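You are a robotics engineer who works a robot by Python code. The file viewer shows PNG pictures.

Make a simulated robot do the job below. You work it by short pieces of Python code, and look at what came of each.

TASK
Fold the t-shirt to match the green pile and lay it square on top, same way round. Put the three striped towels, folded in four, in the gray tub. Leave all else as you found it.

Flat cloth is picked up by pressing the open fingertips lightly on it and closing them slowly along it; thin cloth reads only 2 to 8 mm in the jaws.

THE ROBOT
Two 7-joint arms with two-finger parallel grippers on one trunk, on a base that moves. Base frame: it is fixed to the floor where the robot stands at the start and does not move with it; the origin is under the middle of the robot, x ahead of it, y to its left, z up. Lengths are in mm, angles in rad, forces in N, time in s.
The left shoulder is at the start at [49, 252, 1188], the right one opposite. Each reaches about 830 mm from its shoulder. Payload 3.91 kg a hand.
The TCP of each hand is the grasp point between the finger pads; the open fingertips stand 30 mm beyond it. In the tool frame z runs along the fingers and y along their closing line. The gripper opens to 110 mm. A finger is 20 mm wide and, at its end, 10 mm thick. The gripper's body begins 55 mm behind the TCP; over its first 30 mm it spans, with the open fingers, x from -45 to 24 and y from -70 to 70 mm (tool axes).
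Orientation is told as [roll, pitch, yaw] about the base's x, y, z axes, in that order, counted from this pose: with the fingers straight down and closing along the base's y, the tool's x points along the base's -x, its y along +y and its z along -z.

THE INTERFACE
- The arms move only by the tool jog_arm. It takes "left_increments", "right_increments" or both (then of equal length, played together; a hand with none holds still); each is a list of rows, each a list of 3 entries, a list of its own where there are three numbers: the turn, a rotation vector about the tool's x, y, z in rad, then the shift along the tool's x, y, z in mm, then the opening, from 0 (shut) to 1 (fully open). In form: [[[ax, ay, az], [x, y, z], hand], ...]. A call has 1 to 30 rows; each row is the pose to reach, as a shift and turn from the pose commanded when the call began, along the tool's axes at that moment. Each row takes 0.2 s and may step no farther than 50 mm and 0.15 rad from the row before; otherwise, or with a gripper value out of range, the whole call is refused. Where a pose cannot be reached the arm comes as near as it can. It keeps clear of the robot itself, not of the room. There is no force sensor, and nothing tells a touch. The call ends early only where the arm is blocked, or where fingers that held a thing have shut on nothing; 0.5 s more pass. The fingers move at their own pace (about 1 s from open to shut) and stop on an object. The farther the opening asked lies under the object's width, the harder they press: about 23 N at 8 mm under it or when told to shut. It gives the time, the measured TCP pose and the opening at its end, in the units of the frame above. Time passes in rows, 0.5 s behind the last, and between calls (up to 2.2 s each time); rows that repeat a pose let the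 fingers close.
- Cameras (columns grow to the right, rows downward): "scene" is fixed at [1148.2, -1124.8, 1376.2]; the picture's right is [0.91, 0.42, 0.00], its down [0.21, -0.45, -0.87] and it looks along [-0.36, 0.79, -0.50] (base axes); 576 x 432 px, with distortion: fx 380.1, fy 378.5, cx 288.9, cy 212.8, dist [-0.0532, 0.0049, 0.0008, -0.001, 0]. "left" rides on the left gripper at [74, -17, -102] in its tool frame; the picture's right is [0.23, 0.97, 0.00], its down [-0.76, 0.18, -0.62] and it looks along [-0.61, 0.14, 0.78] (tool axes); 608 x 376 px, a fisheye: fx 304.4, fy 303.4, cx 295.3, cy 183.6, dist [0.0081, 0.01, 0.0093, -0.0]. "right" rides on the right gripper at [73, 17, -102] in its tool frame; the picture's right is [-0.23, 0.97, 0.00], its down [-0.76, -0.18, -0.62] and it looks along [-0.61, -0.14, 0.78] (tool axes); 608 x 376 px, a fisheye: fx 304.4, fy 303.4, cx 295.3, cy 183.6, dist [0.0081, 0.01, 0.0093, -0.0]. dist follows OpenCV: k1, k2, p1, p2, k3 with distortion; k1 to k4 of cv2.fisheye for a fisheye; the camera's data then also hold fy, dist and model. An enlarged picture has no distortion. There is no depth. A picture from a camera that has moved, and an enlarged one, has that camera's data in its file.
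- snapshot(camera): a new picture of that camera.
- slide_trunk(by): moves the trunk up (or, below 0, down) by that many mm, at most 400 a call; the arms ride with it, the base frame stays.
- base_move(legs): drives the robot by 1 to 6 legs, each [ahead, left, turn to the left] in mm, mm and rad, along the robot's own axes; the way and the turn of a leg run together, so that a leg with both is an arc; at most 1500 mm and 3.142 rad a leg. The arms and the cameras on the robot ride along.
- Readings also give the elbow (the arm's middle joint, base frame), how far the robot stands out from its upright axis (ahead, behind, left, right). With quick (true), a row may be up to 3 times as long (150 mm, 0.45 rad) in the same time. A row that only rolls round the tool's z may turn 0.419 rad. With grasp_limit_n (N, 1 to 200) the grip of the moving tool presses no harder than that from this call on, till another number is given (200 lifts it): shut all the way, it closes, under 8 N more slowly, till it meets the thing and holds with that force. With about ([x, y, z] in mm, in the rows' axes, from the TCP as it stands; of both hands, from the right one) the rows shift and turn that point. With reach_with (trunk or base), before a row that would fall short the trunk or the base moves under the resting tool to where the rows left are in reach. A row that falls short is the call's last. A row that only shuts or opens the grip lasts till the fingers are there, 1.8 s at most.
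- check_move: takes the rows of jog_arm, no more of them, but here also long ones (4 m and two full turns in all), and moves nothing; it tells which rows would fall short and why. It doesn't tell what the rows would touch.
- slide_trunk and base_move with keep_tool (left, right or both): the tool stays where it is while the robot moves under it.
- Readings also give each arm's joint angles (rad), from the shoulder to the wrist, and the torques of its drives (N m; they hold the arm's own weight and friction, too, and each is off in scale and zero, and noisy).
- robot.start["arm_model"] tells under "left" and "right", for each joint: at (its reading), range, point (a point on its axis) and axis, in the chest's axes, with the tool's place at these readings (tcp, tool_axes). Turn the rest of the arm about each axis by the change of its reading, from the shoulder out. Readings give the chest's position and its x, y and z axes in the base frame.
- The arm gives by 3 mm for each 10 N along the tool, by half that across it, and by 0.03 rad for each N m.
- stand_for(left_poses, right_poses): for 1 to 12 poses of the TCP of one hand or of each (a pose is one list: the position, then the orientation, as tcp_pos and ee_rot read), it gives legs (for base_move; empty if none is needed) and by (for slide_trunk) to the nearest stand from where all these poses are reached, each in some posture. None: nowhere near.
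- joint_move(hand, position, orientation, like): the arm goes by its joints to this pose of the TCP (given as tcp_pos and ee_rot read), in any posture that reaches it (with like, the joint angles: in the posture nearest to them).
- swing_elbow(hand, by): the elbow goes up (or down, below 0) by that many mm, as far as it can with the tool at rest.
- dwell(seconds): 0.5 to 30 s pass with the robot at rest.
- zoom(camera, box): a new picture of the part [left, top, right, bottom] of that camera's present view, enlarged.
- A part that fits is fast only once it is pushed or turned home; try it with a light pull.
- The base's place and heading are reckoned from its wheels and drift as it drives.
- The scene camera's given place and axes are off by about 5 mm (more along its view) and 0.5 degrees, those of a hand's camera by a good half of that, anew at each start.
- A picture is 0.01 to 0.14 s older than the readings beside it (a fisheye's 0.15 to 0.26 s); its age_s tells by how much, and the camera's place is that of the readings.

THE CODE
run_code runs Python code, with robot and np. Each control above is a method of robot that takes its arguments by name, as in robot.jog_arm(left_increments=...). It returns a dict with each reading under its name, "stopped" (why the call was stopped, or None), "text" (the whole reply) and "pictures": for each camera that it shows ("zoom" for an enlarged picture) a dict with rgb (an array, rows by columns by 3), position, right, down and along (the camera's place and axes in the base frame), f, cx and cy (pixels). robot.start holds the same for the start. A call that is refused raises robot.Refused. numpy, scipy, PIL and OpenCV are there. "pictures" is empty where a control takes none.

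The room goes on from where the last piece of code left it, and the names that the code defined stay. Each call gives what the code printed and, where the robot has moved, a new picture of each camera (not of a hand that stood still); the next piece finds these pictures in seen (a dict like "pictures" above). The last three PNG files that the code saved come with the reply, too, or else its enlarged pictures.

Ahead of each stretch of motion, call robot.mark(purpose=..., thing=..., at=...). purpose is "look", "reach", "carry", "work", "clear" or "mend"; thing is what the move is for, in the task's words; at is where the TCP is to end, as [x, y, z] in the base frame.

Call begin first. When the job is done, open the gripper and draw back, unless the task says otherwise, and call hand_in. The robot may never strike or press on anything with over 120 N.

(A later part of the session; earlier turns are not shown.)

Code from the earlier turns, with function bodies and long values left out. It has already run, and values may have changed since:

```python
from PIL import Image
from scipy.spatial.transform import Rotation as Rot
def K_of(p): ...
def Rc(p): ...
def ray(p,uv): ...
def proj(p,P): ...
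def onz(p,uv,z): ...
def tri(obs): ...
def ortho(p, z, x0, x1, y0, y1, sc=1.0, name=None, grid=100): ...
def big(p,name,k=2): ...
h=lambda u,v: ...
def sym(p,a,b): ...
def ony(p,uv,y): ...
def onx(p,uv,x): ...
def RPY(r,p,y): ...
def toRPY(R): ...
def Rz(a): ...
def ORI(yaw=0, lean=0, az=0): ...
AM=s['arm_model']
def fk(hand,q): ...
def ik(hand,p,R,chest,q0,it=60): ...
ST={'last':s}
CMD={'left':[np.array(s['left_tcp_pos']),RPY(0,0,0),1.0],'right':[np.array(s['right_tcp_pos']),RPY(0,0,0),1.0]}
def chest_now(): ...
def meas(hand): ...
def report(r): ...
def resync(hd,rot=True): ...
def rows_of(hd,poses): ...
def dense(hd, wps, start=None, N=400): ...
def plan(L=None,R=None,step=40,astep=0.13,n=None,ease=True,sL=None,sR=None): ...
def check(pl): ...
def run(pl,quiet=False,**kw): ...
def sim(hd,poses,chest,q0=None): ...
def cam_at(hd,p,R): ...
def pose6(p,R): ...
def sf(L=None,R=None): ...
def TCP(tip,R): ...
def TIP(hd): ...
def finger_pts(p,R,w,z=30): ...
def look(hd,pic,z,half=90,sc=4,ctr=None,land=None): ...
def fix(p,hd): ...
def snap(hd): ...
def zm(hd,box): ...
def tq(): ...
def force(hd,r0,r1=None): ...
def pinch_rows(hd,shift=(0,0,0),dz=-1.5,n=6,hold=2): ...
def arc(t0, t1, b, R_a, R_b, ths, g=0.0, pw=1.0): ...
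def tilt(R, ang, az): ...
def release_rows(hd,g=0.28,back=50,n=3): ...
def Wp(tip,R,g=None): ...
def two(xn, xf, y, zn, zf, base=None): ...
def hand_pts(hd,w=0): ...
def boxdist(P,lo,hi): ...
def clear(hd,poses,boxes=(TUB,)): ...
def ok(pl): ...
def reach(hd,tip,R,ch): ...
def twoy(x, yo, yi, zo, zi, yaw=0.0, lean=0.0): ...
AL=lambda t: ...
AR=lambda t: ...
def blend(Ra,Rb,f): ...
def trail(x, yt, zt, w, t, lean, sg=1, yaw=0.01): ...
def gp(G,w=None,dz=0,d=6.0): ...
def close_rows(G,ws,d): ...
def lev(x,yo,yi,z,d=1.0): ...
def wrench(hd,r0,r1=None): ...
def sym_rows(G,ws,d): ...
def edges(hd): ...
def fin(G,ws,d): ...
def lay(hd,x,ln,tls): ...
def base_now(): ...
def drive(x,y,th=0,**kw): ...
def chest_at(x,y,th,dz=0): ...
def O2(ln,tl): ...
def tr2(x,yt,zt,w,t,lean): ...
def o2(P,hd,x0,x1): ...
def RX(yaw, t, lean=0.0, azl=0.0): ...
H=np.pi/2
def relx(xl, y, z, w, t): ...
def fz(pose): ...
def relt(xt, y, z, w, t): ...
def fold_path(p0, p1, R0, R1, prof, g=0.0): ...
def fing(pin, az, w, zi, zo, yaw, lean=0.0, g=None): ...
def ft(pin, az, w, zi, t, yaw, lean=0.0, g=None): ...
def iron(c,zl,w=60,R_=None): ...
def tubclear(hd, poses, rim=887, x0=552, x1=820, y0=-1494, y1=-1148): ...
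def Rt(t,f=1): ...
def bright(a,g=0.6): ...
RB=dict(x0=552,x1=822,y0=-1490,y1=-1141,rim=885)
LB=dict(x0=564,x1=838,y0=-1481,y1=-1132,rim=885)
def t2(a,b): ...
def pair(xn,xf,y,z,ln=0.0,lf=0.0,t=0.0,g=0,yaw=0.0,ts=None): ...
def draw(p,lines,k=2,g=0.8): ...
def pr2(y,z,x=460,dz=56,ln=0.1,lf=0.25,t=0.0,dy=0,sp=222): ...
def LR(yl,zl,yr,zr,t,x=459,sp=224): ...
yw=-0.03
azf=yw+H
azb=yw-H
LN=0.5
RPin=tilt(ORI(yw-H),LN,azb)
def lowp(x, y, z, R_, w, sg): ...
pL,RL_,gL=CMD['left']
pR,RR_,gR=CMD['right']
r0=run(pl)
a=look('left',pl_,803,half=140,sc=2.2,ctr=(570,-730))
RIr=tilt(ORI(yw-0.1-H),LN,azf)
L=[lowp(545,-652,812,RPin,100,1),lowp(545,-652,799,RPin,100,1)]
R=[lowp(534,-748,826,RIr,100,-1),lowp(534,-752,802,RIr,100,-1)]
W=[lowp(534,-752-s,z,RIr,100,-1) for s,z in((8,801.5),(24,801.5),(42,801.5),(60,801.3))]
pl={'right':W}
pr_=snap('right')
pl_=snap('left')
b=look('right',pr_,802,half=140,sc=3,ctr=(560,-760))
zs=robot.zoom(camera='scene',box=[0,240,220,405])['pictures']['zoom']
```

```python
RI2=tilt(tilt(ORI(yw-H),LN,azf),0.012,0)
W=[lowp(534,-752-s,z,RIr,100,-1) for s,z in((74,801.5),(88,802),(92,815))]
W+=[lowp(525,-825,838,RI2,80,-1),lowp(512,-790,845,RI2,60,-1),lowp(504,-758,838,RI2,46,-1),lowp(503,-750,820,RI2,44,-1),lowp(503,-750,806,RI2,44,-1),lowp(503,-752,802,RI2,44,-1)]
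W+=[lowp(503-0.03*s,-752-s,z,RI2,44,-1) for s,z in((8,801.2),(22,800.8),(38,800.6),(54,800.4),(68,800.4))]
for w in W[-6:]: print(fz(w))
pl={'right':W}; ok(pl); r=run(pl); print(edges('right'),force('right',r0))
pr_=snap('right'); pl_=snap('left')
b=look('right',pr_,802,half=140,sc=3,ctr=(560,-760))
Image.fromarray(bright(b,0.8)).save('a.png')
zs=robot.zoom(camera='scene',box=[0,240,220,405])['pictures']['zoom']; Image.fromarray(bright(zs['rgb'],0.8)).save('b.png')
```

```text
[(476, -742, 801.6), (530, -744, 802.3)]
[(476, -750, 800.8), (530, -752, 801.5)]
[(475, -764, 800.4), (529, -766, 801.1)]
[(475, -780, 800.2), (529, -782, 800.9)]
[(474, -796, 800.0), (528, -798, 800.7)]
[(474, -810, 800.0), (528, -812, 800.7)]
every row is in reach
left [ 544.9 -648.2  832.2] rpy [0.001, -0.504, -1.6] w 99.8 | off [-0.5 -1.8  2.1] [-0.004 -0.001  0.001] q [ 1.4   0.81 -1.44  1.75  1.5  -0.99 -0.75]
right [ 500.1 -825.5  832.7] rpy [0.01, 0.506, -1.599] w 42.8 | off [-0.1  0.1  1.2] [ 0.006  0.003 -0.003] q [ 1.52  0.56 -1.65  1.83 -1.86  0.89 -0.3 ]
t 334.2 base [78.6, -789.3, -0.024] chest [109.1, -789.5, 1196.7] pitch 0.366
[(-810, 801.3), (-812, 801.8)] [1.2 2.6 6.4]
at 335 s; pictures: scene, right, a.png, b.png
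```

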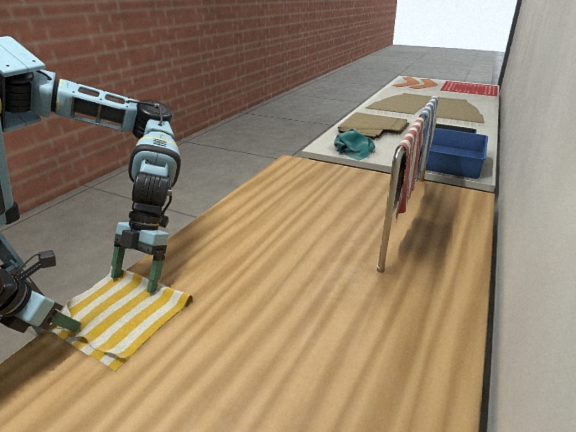

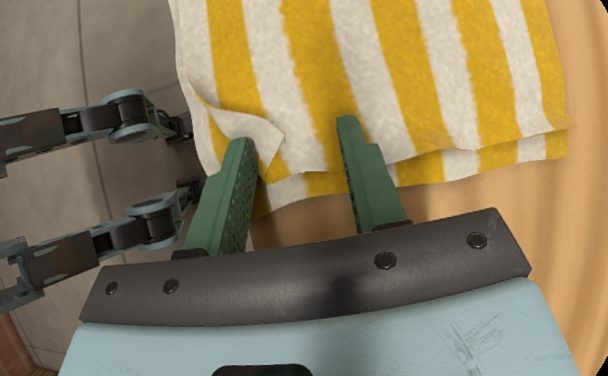

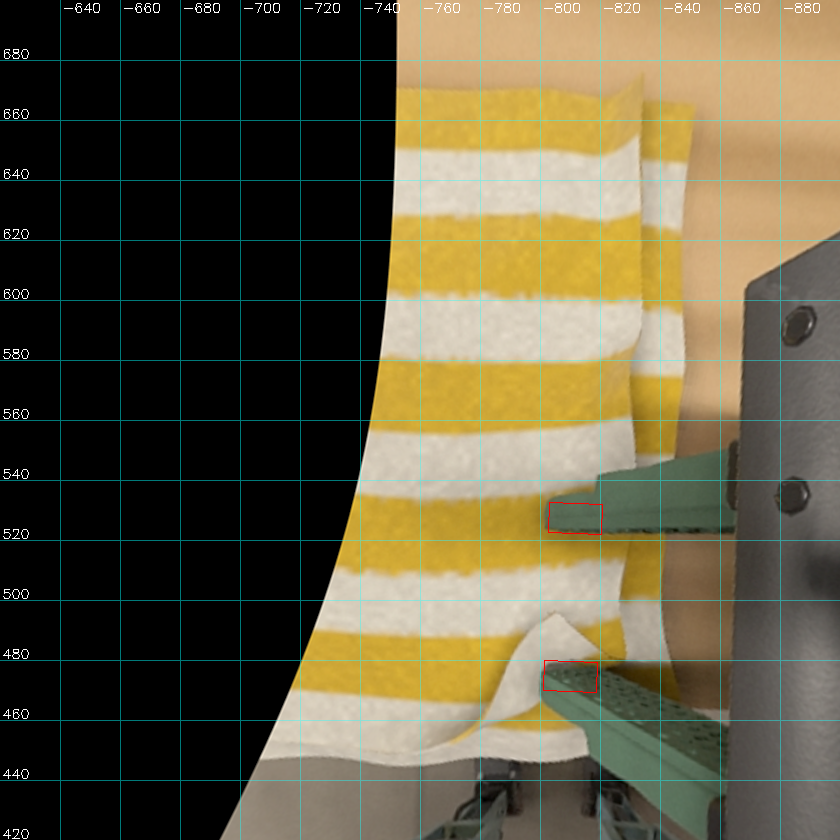

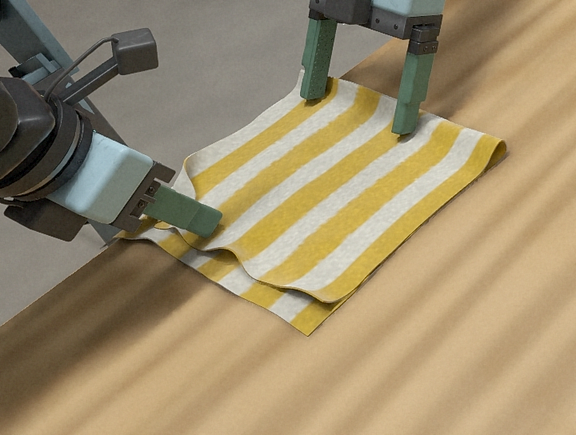

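```python
RI3=tilt(tilt(ORI(yw-H),LN,azf),0.06,0)
W=[lowp(501-0.8*s,-820-0.6*s,z,RI3,44,-1) for s,z in((3,801.8),(12,801.8),(22,801.6),(32,801),(42,801))]
for w in W: print(fz(w))
pl={'right':W}; ok(pl); r=run(pl); print(edges('right'),force('right',r0))
pr_=snap('right')
b=look('right',pr_,802,half=110,sc=3,ctr=(520,-780))
Image.fromarray(bright(b,0.8)).save('a.png')
zs=robot.zoom(camera='scene',box=[0,240,220,405])['pictures']['zoom']; Image.fromarray(bright(zs['rgb'],0.8)).save('b.png')
# reach test of the edge clamps
def RC(t,toe=0.0,yw_=-0.035): return Rz(yw_+toe)@tilt(ORI(-H),t,0)
for t in (0.9,1.05,1.2):
    for hd,y,toe in(('left',-645,-0.1),('right',-815,0.1)):
        print(t,hd,sim(hd,plan(**{hd[0].upper():[Wp([470,y,870],RC(t*0.6,toe),0.6),Wp([410,y,825],RC(t,toe),0.6),Wp([462,y,798],RC(t,toe),0.6)]})[hd],chest_now()))
```

```text
[(472, -812, 799.9), (526, -814, 803.1)]
[(464, -818, 799.9), (518, -819, 803.1)]
[(456, -824, 799.7), (510, -825, 802.9)]
[(448, -830, 799.1), (502, -831, 802.3)]
[(440, -836, 799.1), (494, -837, 802.3)]
every row is in reach
left [ 545.  -647.9  832.2] rpy [0.001, -0.504, -1.602] w 99.8 | off [-0.4 -1.5  2.1] [-0.004 -0.001 -0.001] q [ 1.4   0.81 -1.44  1.76  1.5  -1.   -0.75]
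right [ 465.1 -851.6  832. ] rpy [0.061, 0.501, -1.574] w 42.8 | off [-0.3 -0.8 -0. ] [ 0.     0.006 -0.002] q [ 1.51  0.67 -1.69  2.01 -2.    0.88 -0.19]
t 336.1 base [78.6, -789.3, -0.024] chest [109.4, -789.6, 1196.3] pitch 0.367
[(-836, 799.3), (-838, 802.1)] [ 1.2 -0.3  4.5]
0.9 left (np.float64(21.2), np.float64(0.01), array([ 1.26490553,  0.7810934 , -1.94279288,  2.32326434, -0.28086619,
       -1.49338165,  0.2004108 ]))
0.9 right (np.float64(0.6), np.float64(0.01), array([ 1.75696245e+00, -7.78536094e-04, -2.35941005e+00,  2.09157751e+00,
       -2.85234000e+00,  1.67617674e+00,  8.41979818e-01]))
1.05 left (np.float64(21.6), np.float64(0.01), array([ 1.19404077,  0.76985437, -1.97691773,  2.27349427, -0.5173943 ,
       -1.52160821,  0.24921142]))
1.05 right (np.float64(0.4), np.float64(0.01), array([ 1.79148608, -0.16920499, -2.52132001,  2.0496573 , -2.85234   ,
        1.77586334,  1.05073386]))
1.2 left (np.float64(14.3), np.float64(0.01), array([ 1.12195888,  0.75357678, -1.99280994,  2.19902872, -0.73651318,
       -1.546355  ,  0.29848978]))
1.2 right (np.float64(39.8), np.float64(0.01), array([ 1.74323301, -0.25461667, -2.55563   ,  1.98509201, -2.85234   ,
        1.90377656,  1.13054713]))
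at 336 s; pictures: scene, right, a.png, b.png
```

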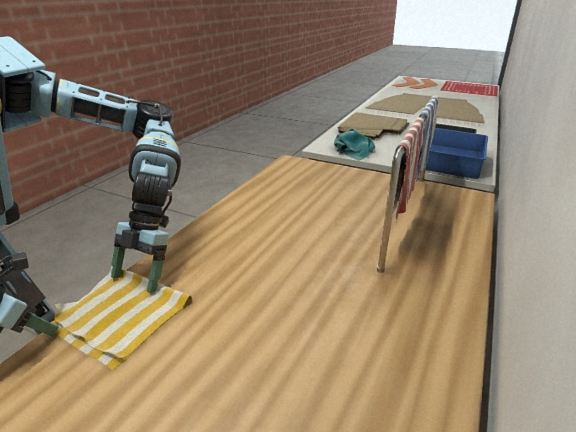

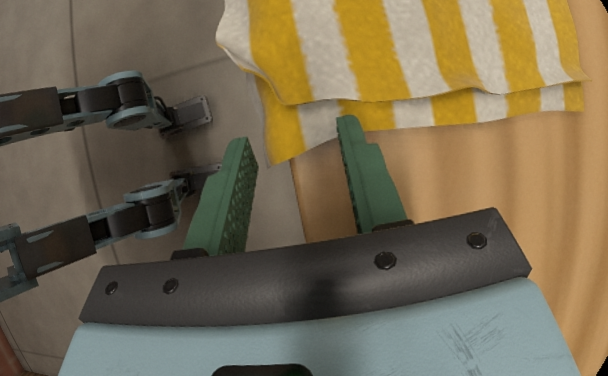

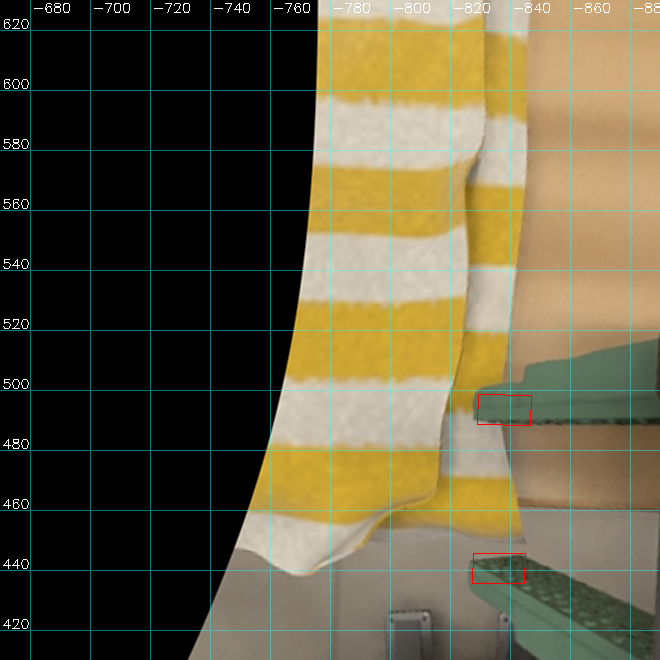

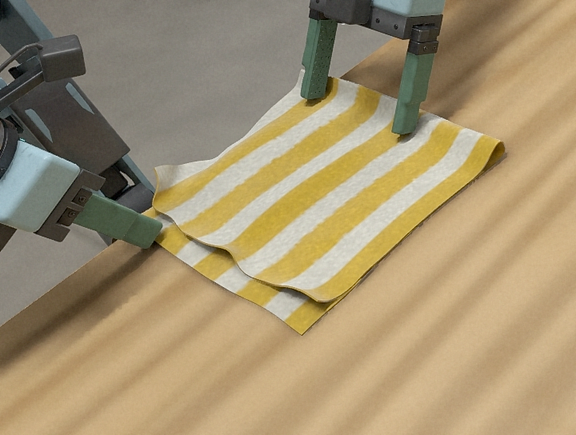

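```python
for bx in(-10,-60):
  ch=chest_at(bx,-715,-0.02)
  for t in (0.9,1.05):
    for toe in (0.15,0.3):
      o=[]
      for hd,y,s in(('left',-640,-1),('right',-795,1)):
        ps=[Wp([bx+470,y,880],RC(0,0))]+[Wp([440,y,860],RC(t*f,s*toe*f)) for f in(0.3,0.6)]+[Wp([420,y,825],RC(t,s*toe)),Wp([478,y,795],RC(t,s*toe)),Wp([462,y,798],RC(t,s*toe))]
        a=sim(hd,ps,ch); o.append((float(a[0]),float(a[1]),a[2].round(1).tolist()))
      print(bx,t,toe,o)
```

```text
-10 0.9 0.15 [(0.6, 0.29, [1.5, 0.5, -2.0, 2.1, -0.0, -1.3, 0.2]), (8.8, 0.01, [2.0, 0.1, -2.6, 2.0, -2.9, 1.3, 1.0])]
-10 0.9 0.3 [(0.6, 0.27, [1.5, 0.6, -1.9, 2.1, -0.1, -1.2, 0.1]), (44.8, 0.01, [2.0, 0.1, -2.6, 2.0, -2.9, 1.2, 0.9])]
-10 1.05 0.15 [(0.6, 0.32, [1.5, 0.5, -2.0, 2.0, -0.2, -1.4, 0.3]), (39.3, 0.01, [2.0, -0.0, -2.6, 2.0, -2.9, 1.5, 1.1])]
-10 1.05 0.3 [(0.6, 0.3, [1.4, 0.6, -2.0, 2.0, -0.3, -1.2, 0.2]), (69.2, 0.01, [2.0, 0.0, -2.6, 2.0, -2.9, 1.4, 1.0])]
-60 0.9 0.15 [(0.5, 0.42, [1.5, 0.5, -1.9, 1.9, 0.0, -1.2, 0.2]), (5.6, 0.01, [2.0, 0.1, -2.6, 1.9, -2.9, 1.1, 0.9])]
-60 0.9 0.3 [(0.6, 0.4, [1.5, 0.6, -1.8, 1.9, 0.0, -1.0, 0.0]), (46.0, 0.01, [2.0, 0.1, -2.6, 1.9, -2.9, 1.0, 0.8])]
-60 1.05 0.15 [(0.5, 0.43, [1.4, 0.5, -1.9, 1.9, -0.2, -1.3, 0.3]), (35.4, 0.01, [2.0, 0.0, -2.6, 1.9, -2.9, 1.3, 1.0])]
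-60 1.05 0.3 [(0.6, 0.41, [1.4, 0.6, -1.9, 1.9, -0.3, -1.1, 0.2]), (66.7, 0.01, [2.0, 0.1, -2.6, 1.9, -2.9, 1.2, 1.0])]
at 336 s; pictures: none, as the robot has not moved
```

```python
rng=np.random.default_rng(0); rg=np.array(AM['right']['range'])
for bx,by,dz,t,toe in((-50,-715,0,1.0,0.15),(-50,-640,0,0.95,0.0),(-50,-715,-150,1.0,0.15),(-50,-680,0,0.8,0.1)):
    ch=chest_at(bx,by,-0.02,dz); p,R_,_=Wp([462,-795,798],RC(t,toe)); S=[]
    for k in range(40):
        q0=np.array([1.6,0.5,-1.7,1.8,-2.2,1.0,0.3])+rng.normal(0,0.6,7); q0=np.clip(q0,rg[:,0]+.1,rg[:,1]-.1)
        q,ep,er,el=ik('right',p,R_,ch,q0,it=100)
        if ep+er*200<2 and q[5]>0: S.append((round(float(np.minimum(q-rg[:,0],rg[:,1]-q).min()),2),np.round(el).tolist(),q.round(2).tolist()))
    S.sort(reverse=True); print(bx,by,dz,t,toe,len(S)); [print('  ',s) for s in S[:3]]
```

```text
-50 -715 0 1.0 0.15 0
-50 -640 0 0.95 0.0 0
-50 -715 -150 1.0 0.15 38
   (0.13, [306.0, -1019.0, 1149.0], [2.34, 0.19, -2.42, 2.2, -2.73, 1.25, 0.81])
   (0.13, [305.0, -1016.0, 1151.0], [2.35, 0.18, -2.43, 2.2, -2.73, 1.25, 0.82])
   (0.12, [308.0, -1041.0, 1127.0], [2.27, 0.26, -2.35, 2.2, -2.75, 1.3, 0.71])
-50 -680 0 0.8 0.1 39
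   (0.04, [323.0, -992.0, 1197.0], [2.03, 0.21, -2.52, 1.94, -2.81, 1.09, 0.8])
   (0.03, [315.0, -1024.0, 1169.0], [1.94, 0.32, -2.39, 1.94, -2.84, 1.14, 0.64])
   (0.02, [314.0, -1026.0, 1167.0], [1.94, 0.33, -2.38, 1.94, -2.84, 1.14, 0.63])
at 336 s; pictures: none, as the robot has not moved
```

```python
pR,RR_,gR=CMD['right']; pL,RL_,gL=CMD['left']
pl={'left':[(pL+[-s,0,z],RL_,gL) for s,z in((3,0),(8,0),(13,0),(15,0),(15,10))],'right':[(pR+[-3*k,-4*k,z],RR_,gR) for k,z in((1,8),(2,25),(3,48),(4,70),(5,90))]}
p2=plan(L=[Wp([535,-660,890],tilt(ORI(yw-H),0.3,azb),0.8),Wp([545,-690,930],RC(0.3,-0.05),0.7)],R=[Wp([490,-900,960],tilt(ORI(-1.2),0.25,azf),0.6),Wp([520,-950,1000],ORI(-0.9,0.2,0),0.6)],sL=pl['left'][-1],sR=pl['right'][-1],step=36)
for hd in pl: pl[hd]+=p2[hd]
ok(pl); robot.mark(purpose='reach',thing='yellow striped towel',at=[440,-640,812])
r=run(pl)
r=drive(-55,-715,-0.02)
pl_=snap('left'); ortho(pl_,802,380,720,-880,-560,2.6,'a.png',grid=20)
zs=robot.zoom(camera='scene',box=[0,240,220,405])['pictures']['zoom']; Image.fromarray(bright(zs['rgb'],0.8)).save('b.png')
```

```text
every row is in reach
left [ 535.6 -690.5  959.4] rpy [0.3, -0.001, -1.656] w 76.9 | off [-0.6 -1.3  0.7] [-0.001  0.    -0.   ] q [ 1.76  0.6  -1.53  2.07  1.12 -1.53 -0.16]
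right [ 513.8 -950.5 1029.5] rpy [0.152, -0.124, -0.911] w 65.4 | off [-0.2 -0.5  0.1] [-0.003  0.004 -0.002] q [ 2.06  0.72 -1.63  2.11 -1.67  1.51 -0.87]
t 339.4 base [78.6, -789.3, -0.024] chest [109.1, -789.2, 1197.3] pitch 0.365
left [ 400.3 -614.5  959.8] rpy [0.298, -0.003, -1.651] w 76.9 | off [0. 0. 0.] [-0.003  0.002 -0.001] q [ 1.76  0.6  -1.53  2.07  1.12 -1.53 -0.16]
right [ 380.  -874.8 1029.3] rpy [0.152, -0.122, -0.906] w 65.4 | off [0. 0. 0.] [-0.002  0.005 -0.002] q [ 2.06  0.72 -1.63  2.11 -1.67  1.5  -0.86]
t 341.2 base [-54.4, -715.4, -0.021] chest [-25.9, -715.6, 1197.4] pitch 0.364
base [-5.62950e+01 -7.15038e+02 -1.90000e-02]
at 341 s; pictures: scene, right, left, a.png, b.png
```

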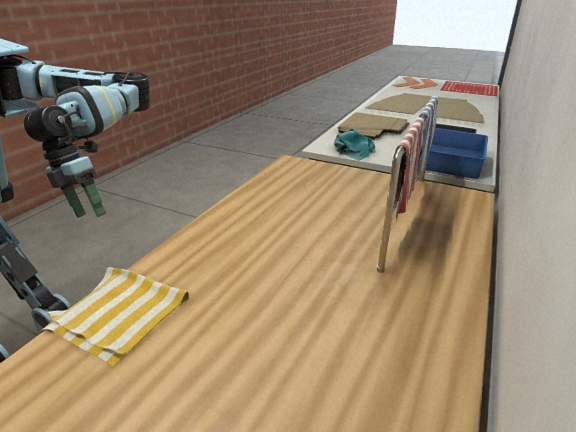

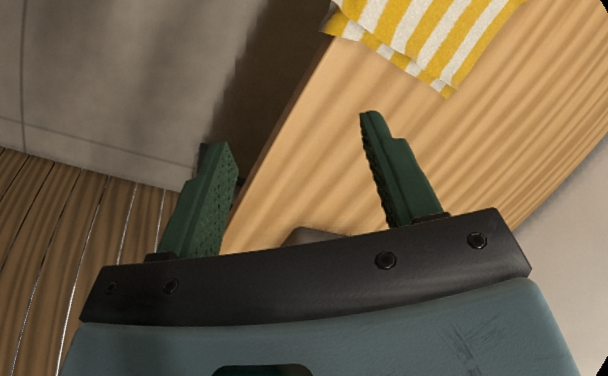

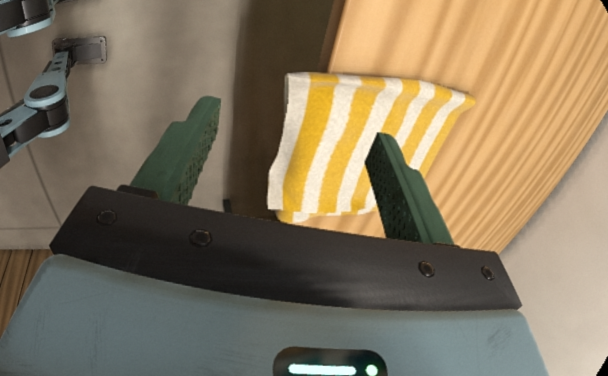

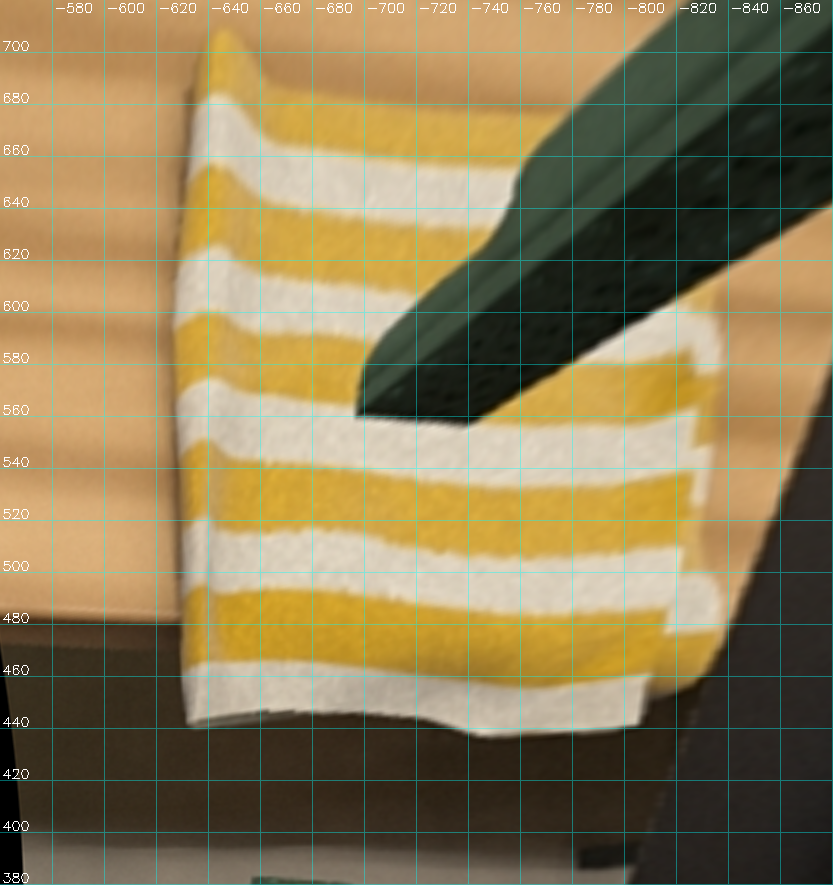

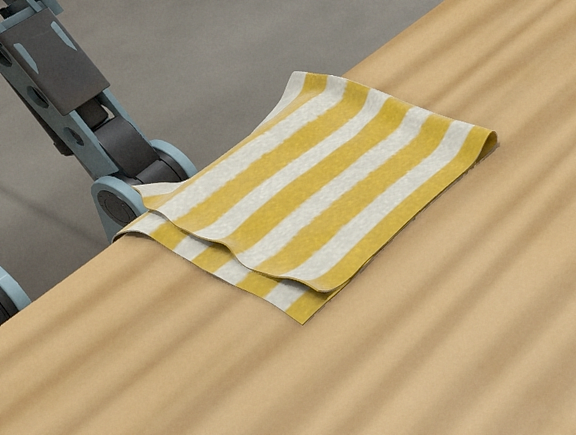

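```python
def RCh(hd,t,toe=0.0,yw_=-0.035):
    s=-1 if hd=='left' else 1
    return Rz(yw_+s*toe)@tilt(ORI(s*H),t,0)
Rr=RCh('right',0.85,0.15); p=TCP([390,-830,930],Rr)
q,ep,er,el=ik('right',p,Rr,chest_now(),[1.7,0.6,-1.8,2.0,0.2,-1.3,-2.0],it=150); print(q.round(2),ep,er,el.round())
for q7 in (-0.2,2.0):
    q2,ep,er,el=ik('right',p,Rr,chest_now(),[1.7,0.6,-1.8,2.0,0.2,-1.3,q7],it=150); print(q2.round(2),round(ep,1),round(er,3))
print(pose6(p,Rr) if False else toRPY(Rr))
```

```text
[ 1.08  0.61 -1.17  2.4   0.14 -1.69 -0.39] 0.002666660948261642 1.8995195403185284e-05 [  184. -1140.   981.]
[ 1.62  0.67 -1.71  2.4   0.31 -1.58  0.06] 0.0 0.0
[ 2.25  0.39 -2.34  2.4   0.44 -1.34  0.67] 0.0 0.0
[-0.85        0.          1.68579633]
at 341 s; pictures: none, as the robot has not moved
```

```python
Rr=RCh('right',0.6,0.15); p=TCP([425,-850,945],Rr)
q,ep,er,el=ik('right',p,Rr,chest_now(),[1.7,0.6,-1.7,2.1,0.6,-1.4,-0.1],it=150); print(q.round(2),ep)
r=robot.joint_move(hand='right',position=[float(v) for v in p],orientation=[float(v) for v in toRPY(Rr)],like=[float(v) for v in q])
ST['last']=r; resync('right',True); report(r); print(r['stopped']); CMD['right'][1]=Rr; CMD['right'][0]=p
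print(meas('right')[0].round(1),p.round(1), Rot.from_matrix(meas('right')[1]@Rr.T).as_rotvec().round(3))
pr_=snap('right'); ortho(pr_,801,380,720,-880,-560,2.6,'a.png',grid=20);
```

```text
[ 1.78  0.71 -1.62  2.23  0.79 -1.43 -0.12] 0.052040920294668704
left [ 400.5 -614.7  959.4] rpy [0.298, -0.003, -1.651] w 76.9 | off [ 0.2 -0.2 -0.4] [-0.003  0.002 -0.001] q [ 1.76  0.6  -1.53  2.07  1.12 -1.53 -0.17]
right [ 407.5 -852.2  969. ] rpy [-0.599, -0.002, 1.688] w 65.4 | off [0. 0. 0.] [0. 0. 0.] q [ 1.78  0.72 -1.62  2.23  0.79 -1.43 -0.12]
t 346.1 base [-54.7, -715.2, -0.021] chest [-25.7, -716.0, 1197.8] pitch 0.364
None
[ 407.5 -852.2  969. ] [ 408.2 -851.9  969.8] [0.002 0.001 0.002]
at 346 s; pictures: scene, right, a.png
```

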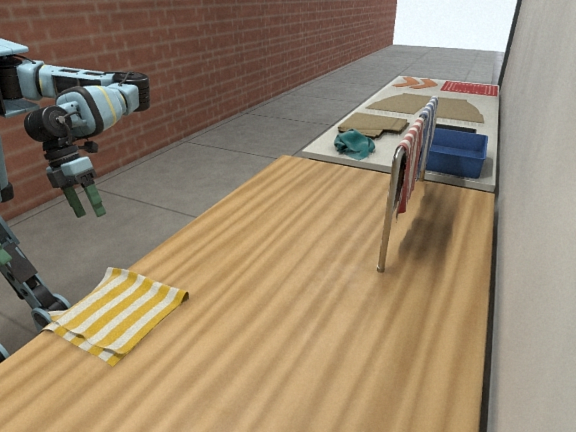

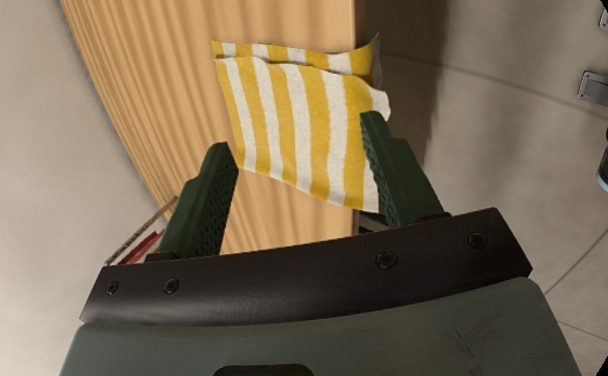

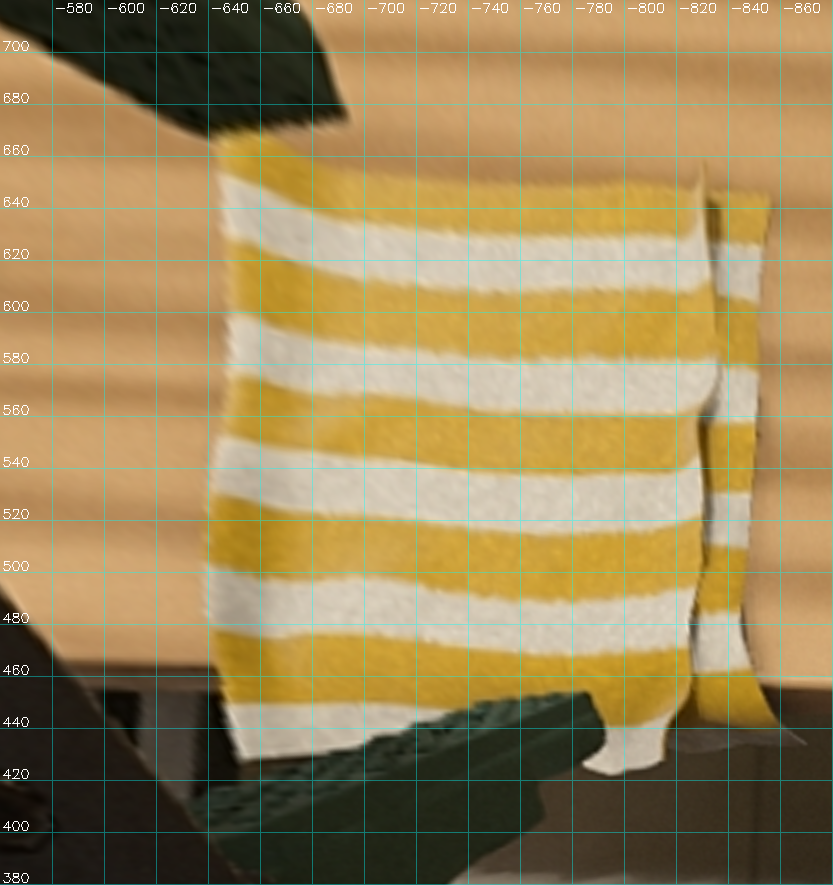

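```python
def lowf(hd,x,y,z,w,t,toe=0.12,g=None,yw_=-0.035):
    R_=RCh(hd,t,toe,yw_); ax=R_[:,1]*np.sign(R_[2,1]) if abs(R_[2,1])>1e-3 else R_[:,1]*np.sign(R_[0,1])
    return (TCP(np.array([x,y,z])+ax*w/2,R_),R_,w/110 if g is None else g)
T_=1.0; eL,eR=481,458
L=[lowf('left',eL-85,-640,850,78,0.75),lowf('left',eL-72,-647,778,78,T_),lowf('left',eL-35,-650,762,78,T_)]
R=[lowf('right',eR-75,-825,850,78,0.8),lowf('right',eR-70,-810,778,78,T_),lowf('right',eR-35,-805,758,78,T_)]
pl=plan(L=L,R=R,step=30); print(len(pl['left'])); ok(pl)
robot.mark(purpose='reach',thing='yellow striped towel',at=[452,-650,815])
r0=run(pl)
pr_=snap('right'); pl_=snap('left')
Image.fromarray(bright(pl_['rgb'],0.75)).resize((1216,752)).save('a.png'); Image.fromarray(bright(pr_['rgb'],0.75)).resize((1216,752)).save('b.png')
a=look('left',pl_,799.5,half=80,sc=3.5); b=look('right',pr_,798,half=80,sc=3.5)
Image.fromarray(bright(np.hstack([a,b]),0.8)).save('c.png')
```

```text
9
every row is in reach
left [ 442.3 -649.9  810.7] rpy [0.998, -0.001, -1.725] w 76.9 | off [ 0.4 -0.5 -0.3] [-0.001  0.002  0.001] q [ 1.43  0.48 -1.88  1.87 -0.11 -1.28  0.23]
right [ 418.6 -804.9  807.5] rpy [-1.003, -0.003, 1.655] w 78.4 | off [-0.2  0.5  0.5] [ 0.003 -0.003 -0.001] q [ 1.4   0.49 -1.89  1.92 -0.14 -1.35  0.26]
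t 348.4 base [-54.7, -715.2, -0.021] chest [-25.7, -715.9, 1197.5] pitch 0.364
at 348 s; pictures: scene, right, left, a.png, b.png, c.png
```

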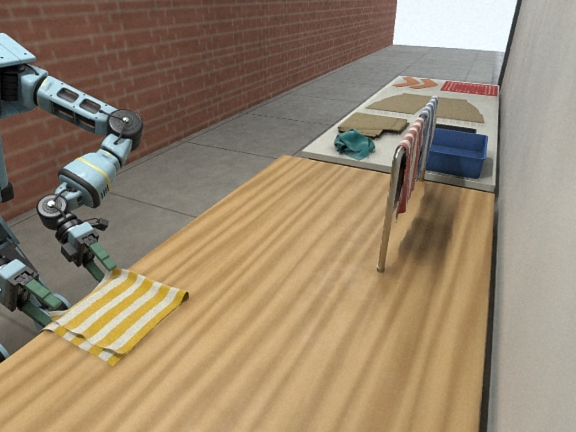

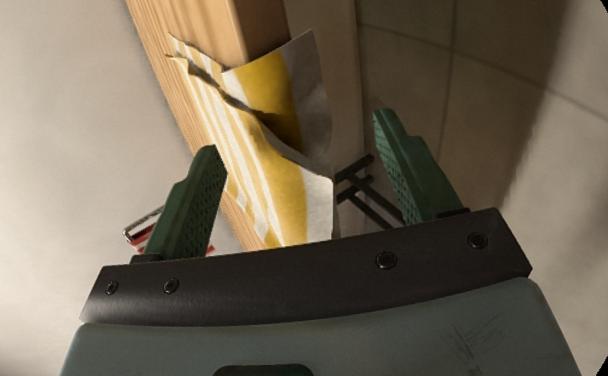

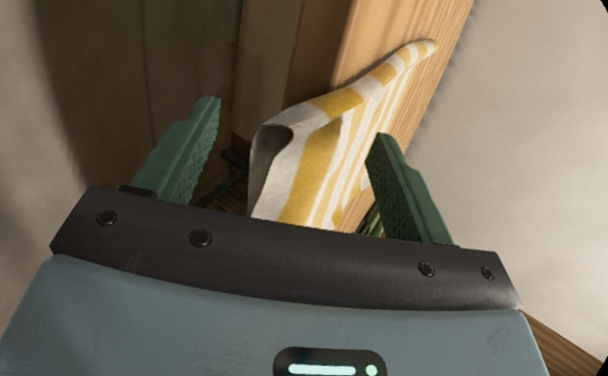

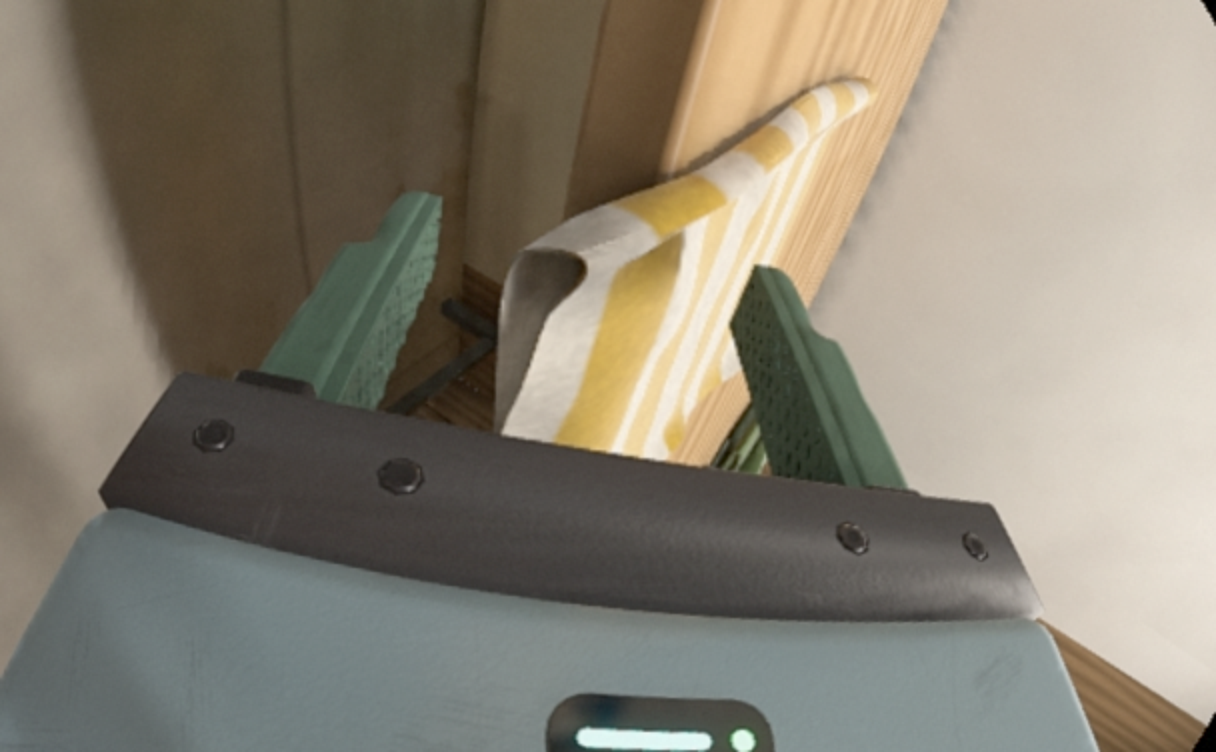

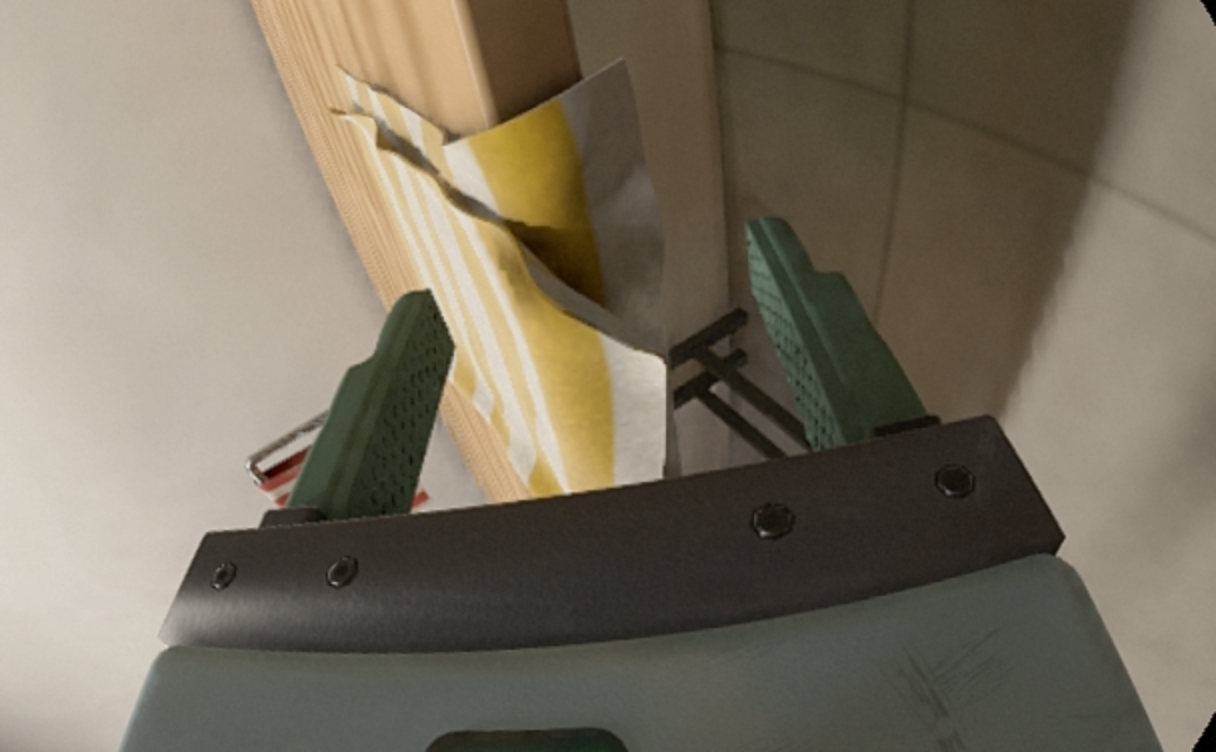

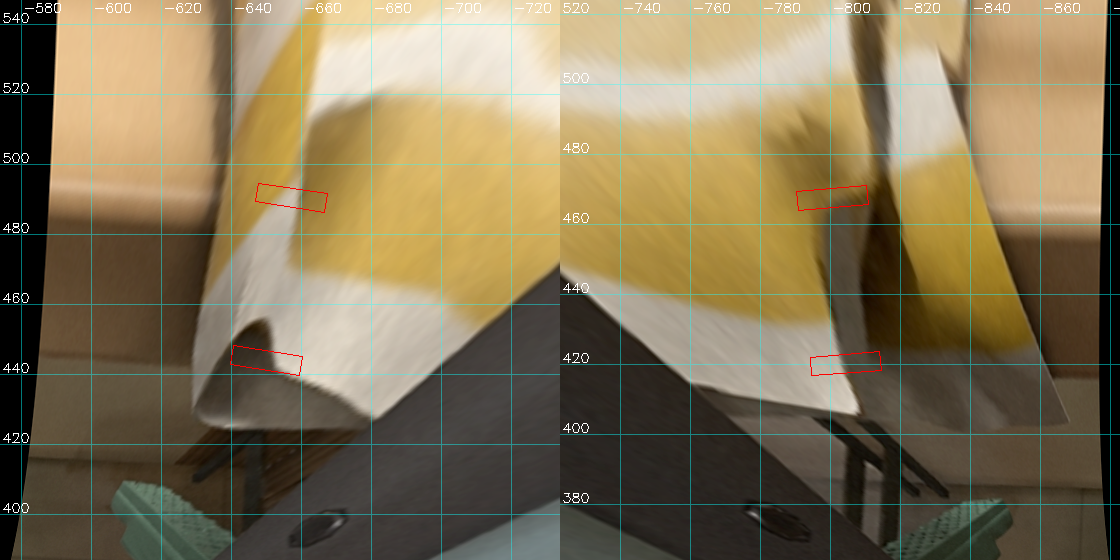

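```python
import inspect
pL=snap('left'); pR=snap('right'); pS=snap('scene')
Image.fromarray(np.hstack([pL['rgb'],pR['rgb']])).save('a.png')
ortho(pS,802,400,800,-980,-560,2.0,'b.png',50)
a=ortho(pL,803,420,760,-900,-560,2.0,None,20); b=ortho(pR,801,400,740,-900,-560,2.0,None,20)
Image.fromarray(np.hstack([a,b])).save('c.png')
print(RB,LB)
```

```text
{'x0': 552, 'x1': 822, 'y0': -1490, 'y1': -1141, 'rim': 885} {'x0': 564, 'x1': 838, 'y0': -1481, 'y1': -1132, 'rim': 885}
at 348 s; pictures: a.png, b.png, c.png
```

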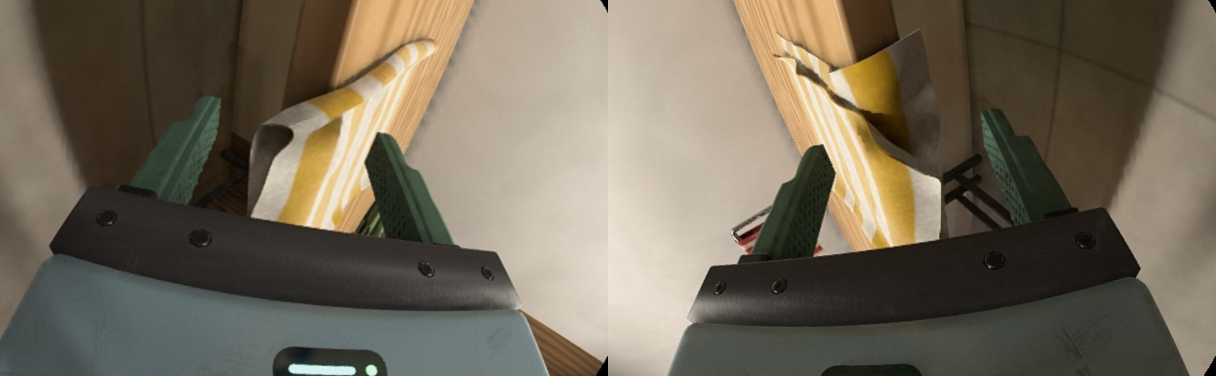

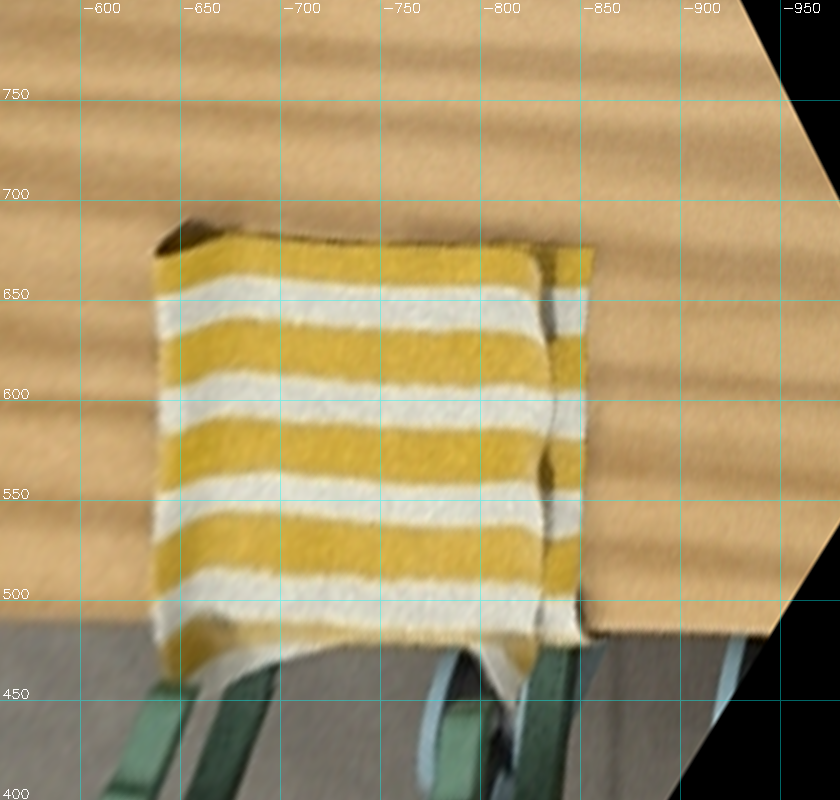

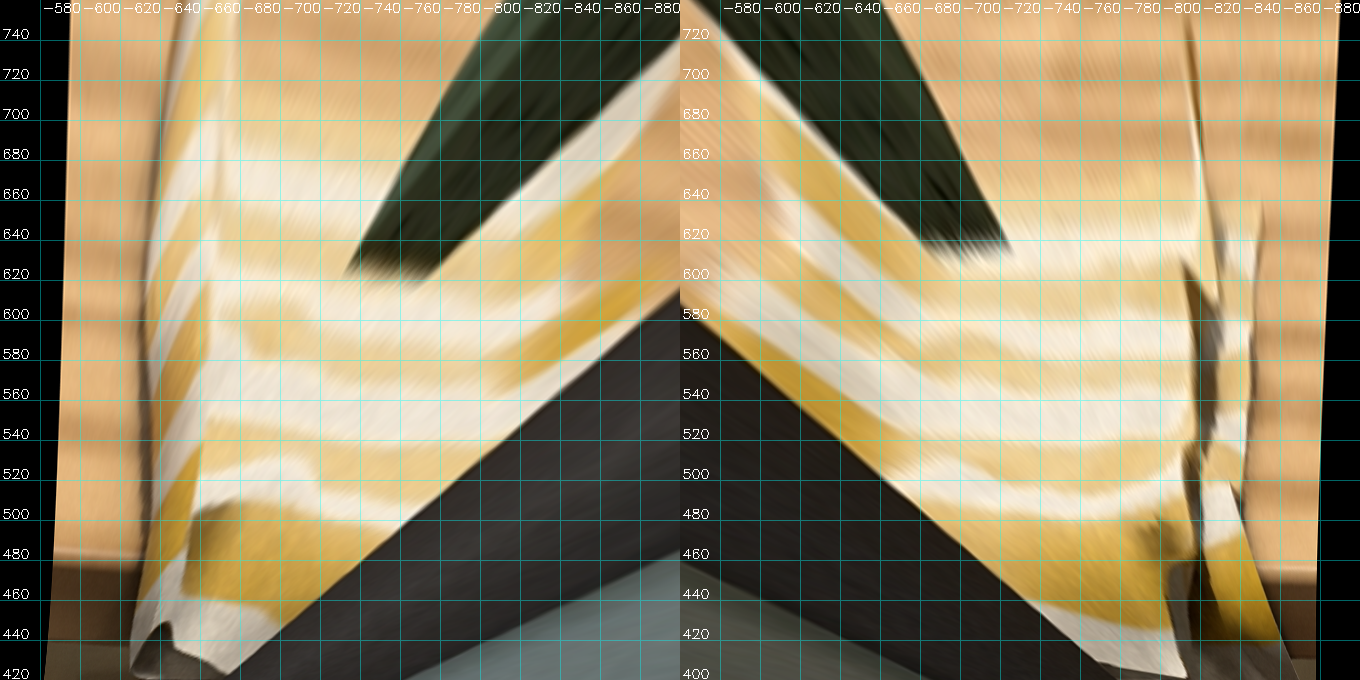

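```python
def cylhit(pic,uv,ex,L,ez=801,slope=0.037,y0=-800):
    d=ray(pic,uv); o=np.array(pic['position']); d=np.array(d).ravel()
    s=np.linspace(20,400,2000); P=o+s[:,None]*d
    r=np.hypot(P[:,0]-(ex+slope*(P[:,1]-y0)),P[:,2]-ez)
    i=np.where(np.diff(np.sign(r-L))!=0)[0]
    return [P[j].round() for j in i], round(r.min(),1)
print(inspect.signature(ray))
for uv in[(312,30),(322,80),(328,130),(332,180),(332,230)]:
    print('R',uv,cylhit(pR,uv,458,40),cylhit(pR,uv,458,46))
for uv in[(255,130),(250,170),(248,215),(290,130),(270,170)]:
    print('L',uv,cylhit(pL,uv,478,40),cylhit(pL,uv,478,46))
a=zm('right',[200,10,400,260]); b=zm('left',[200,60,400,250])
```

```text
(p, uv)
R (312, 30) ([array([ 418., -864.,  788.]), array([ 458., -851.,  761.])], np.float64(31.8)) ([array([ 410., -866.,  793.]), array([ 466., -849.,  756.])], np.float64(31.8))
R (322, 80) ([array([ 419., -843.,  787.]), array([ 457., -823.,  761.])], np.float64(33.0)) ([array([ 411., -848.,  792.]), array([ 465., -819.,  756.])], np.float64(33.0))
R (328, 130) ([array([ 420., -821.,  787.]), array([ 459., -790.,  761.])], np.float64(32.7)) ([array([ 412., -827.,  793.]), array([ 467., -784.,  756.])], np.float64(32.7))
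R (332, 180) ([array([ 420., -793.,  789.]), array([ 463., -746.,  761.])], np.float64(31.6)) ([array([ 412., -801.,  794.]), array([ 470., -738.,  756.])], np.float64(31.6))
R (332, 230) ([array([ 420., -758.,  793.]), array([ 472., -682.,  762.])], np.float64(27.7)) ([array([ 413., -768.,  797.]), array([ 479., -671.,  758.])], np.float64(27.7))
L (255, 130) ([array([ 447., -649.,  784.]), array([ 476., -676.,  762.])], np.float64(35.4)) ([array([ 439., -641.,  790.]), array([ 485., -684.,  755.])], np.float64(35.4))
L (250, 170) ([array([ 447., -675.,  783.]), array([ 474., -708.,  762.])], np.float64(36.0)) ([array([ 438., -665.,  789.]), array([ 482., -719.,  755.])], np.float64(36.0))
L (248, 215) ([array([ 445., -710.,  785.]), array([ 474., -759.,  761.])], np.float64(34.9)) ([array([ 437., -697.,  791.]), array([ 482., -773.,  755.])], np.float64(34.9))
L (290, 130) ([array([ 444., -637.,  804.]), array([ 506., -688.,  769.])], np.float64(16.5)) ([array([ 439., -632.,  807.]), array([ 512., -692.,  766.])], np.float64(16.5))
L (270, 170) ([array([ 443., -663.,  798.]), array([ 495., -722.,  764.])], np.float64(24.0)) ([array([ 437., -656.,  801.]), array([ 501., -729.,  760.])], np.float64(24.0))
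at 348 s; pictures: 809_zoom.png, 810_zoom.png
```

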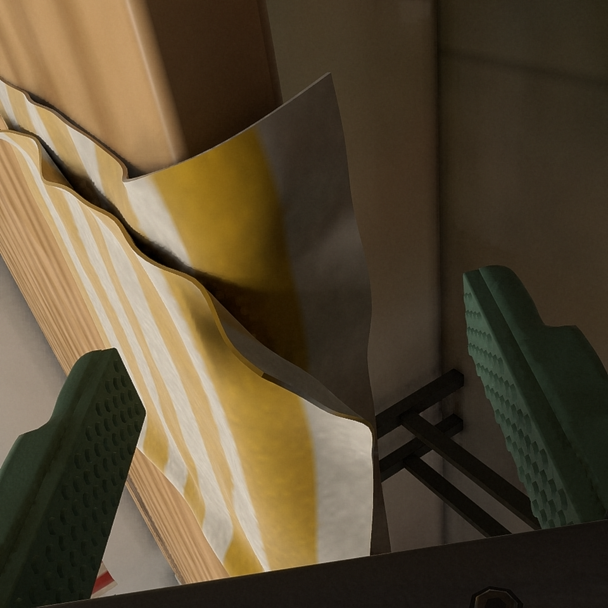

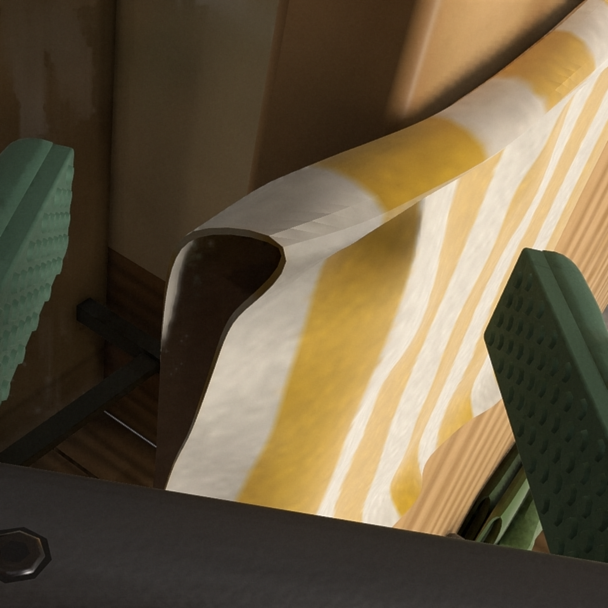

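```python
RcL=RCh('left',1.2,0.12); RcR=RCh('right',1.2,0.12)
r0=ST['last']
pl=plan(L=[Wp([471,-652,799],RcL,0.66)],R=[Wp([445,-790,798],RcR,0.66)],step=25)
ok(pl)
robot.mark(purpose='reach',thing='yellow striped towel',at=list(map(float,pl['right'][-1][0])))
r=run(pl)
print(force('left',r0),force('right',r0))
pL=snap('left'); pR=snap('right')
Image.fromarray(np.hstack([pL['rgb'],pR['rgb']])).resize((1824,564),Image.BICUBIC).save('a.png')
```

```text
every row is in reach
left [ 443.  -648.3  809.8] rpy [1.197, -0.002, -1.728] w 73.8 | off [-0.4 -0.6 -0.1] [-0.002  0.003 -0.002] q [ 1.36  0.47 -1.92  1.82 -0.39 -1.32  0.33]
right [ 417.8 -792.5  808.5] rpy [-1.201, -0.005, 1.655] w 73.5 | off [ 0.7 -0.1 -0.4] [ 0.005 -0.001 -0.001] q [ 1.35  0.44 -1.94  1.85 -0.39 -1.44  0.35]
t 350.2 base [-54.7, -715.2, -0.021] chest [-25.3, -715.9, 1196.8] pitch 0.366
[ 1.1 -1.3 -1.3] [ 0.9  0.3 -0.9]
at 350 s; pictures: scene, right, left, a.png
```

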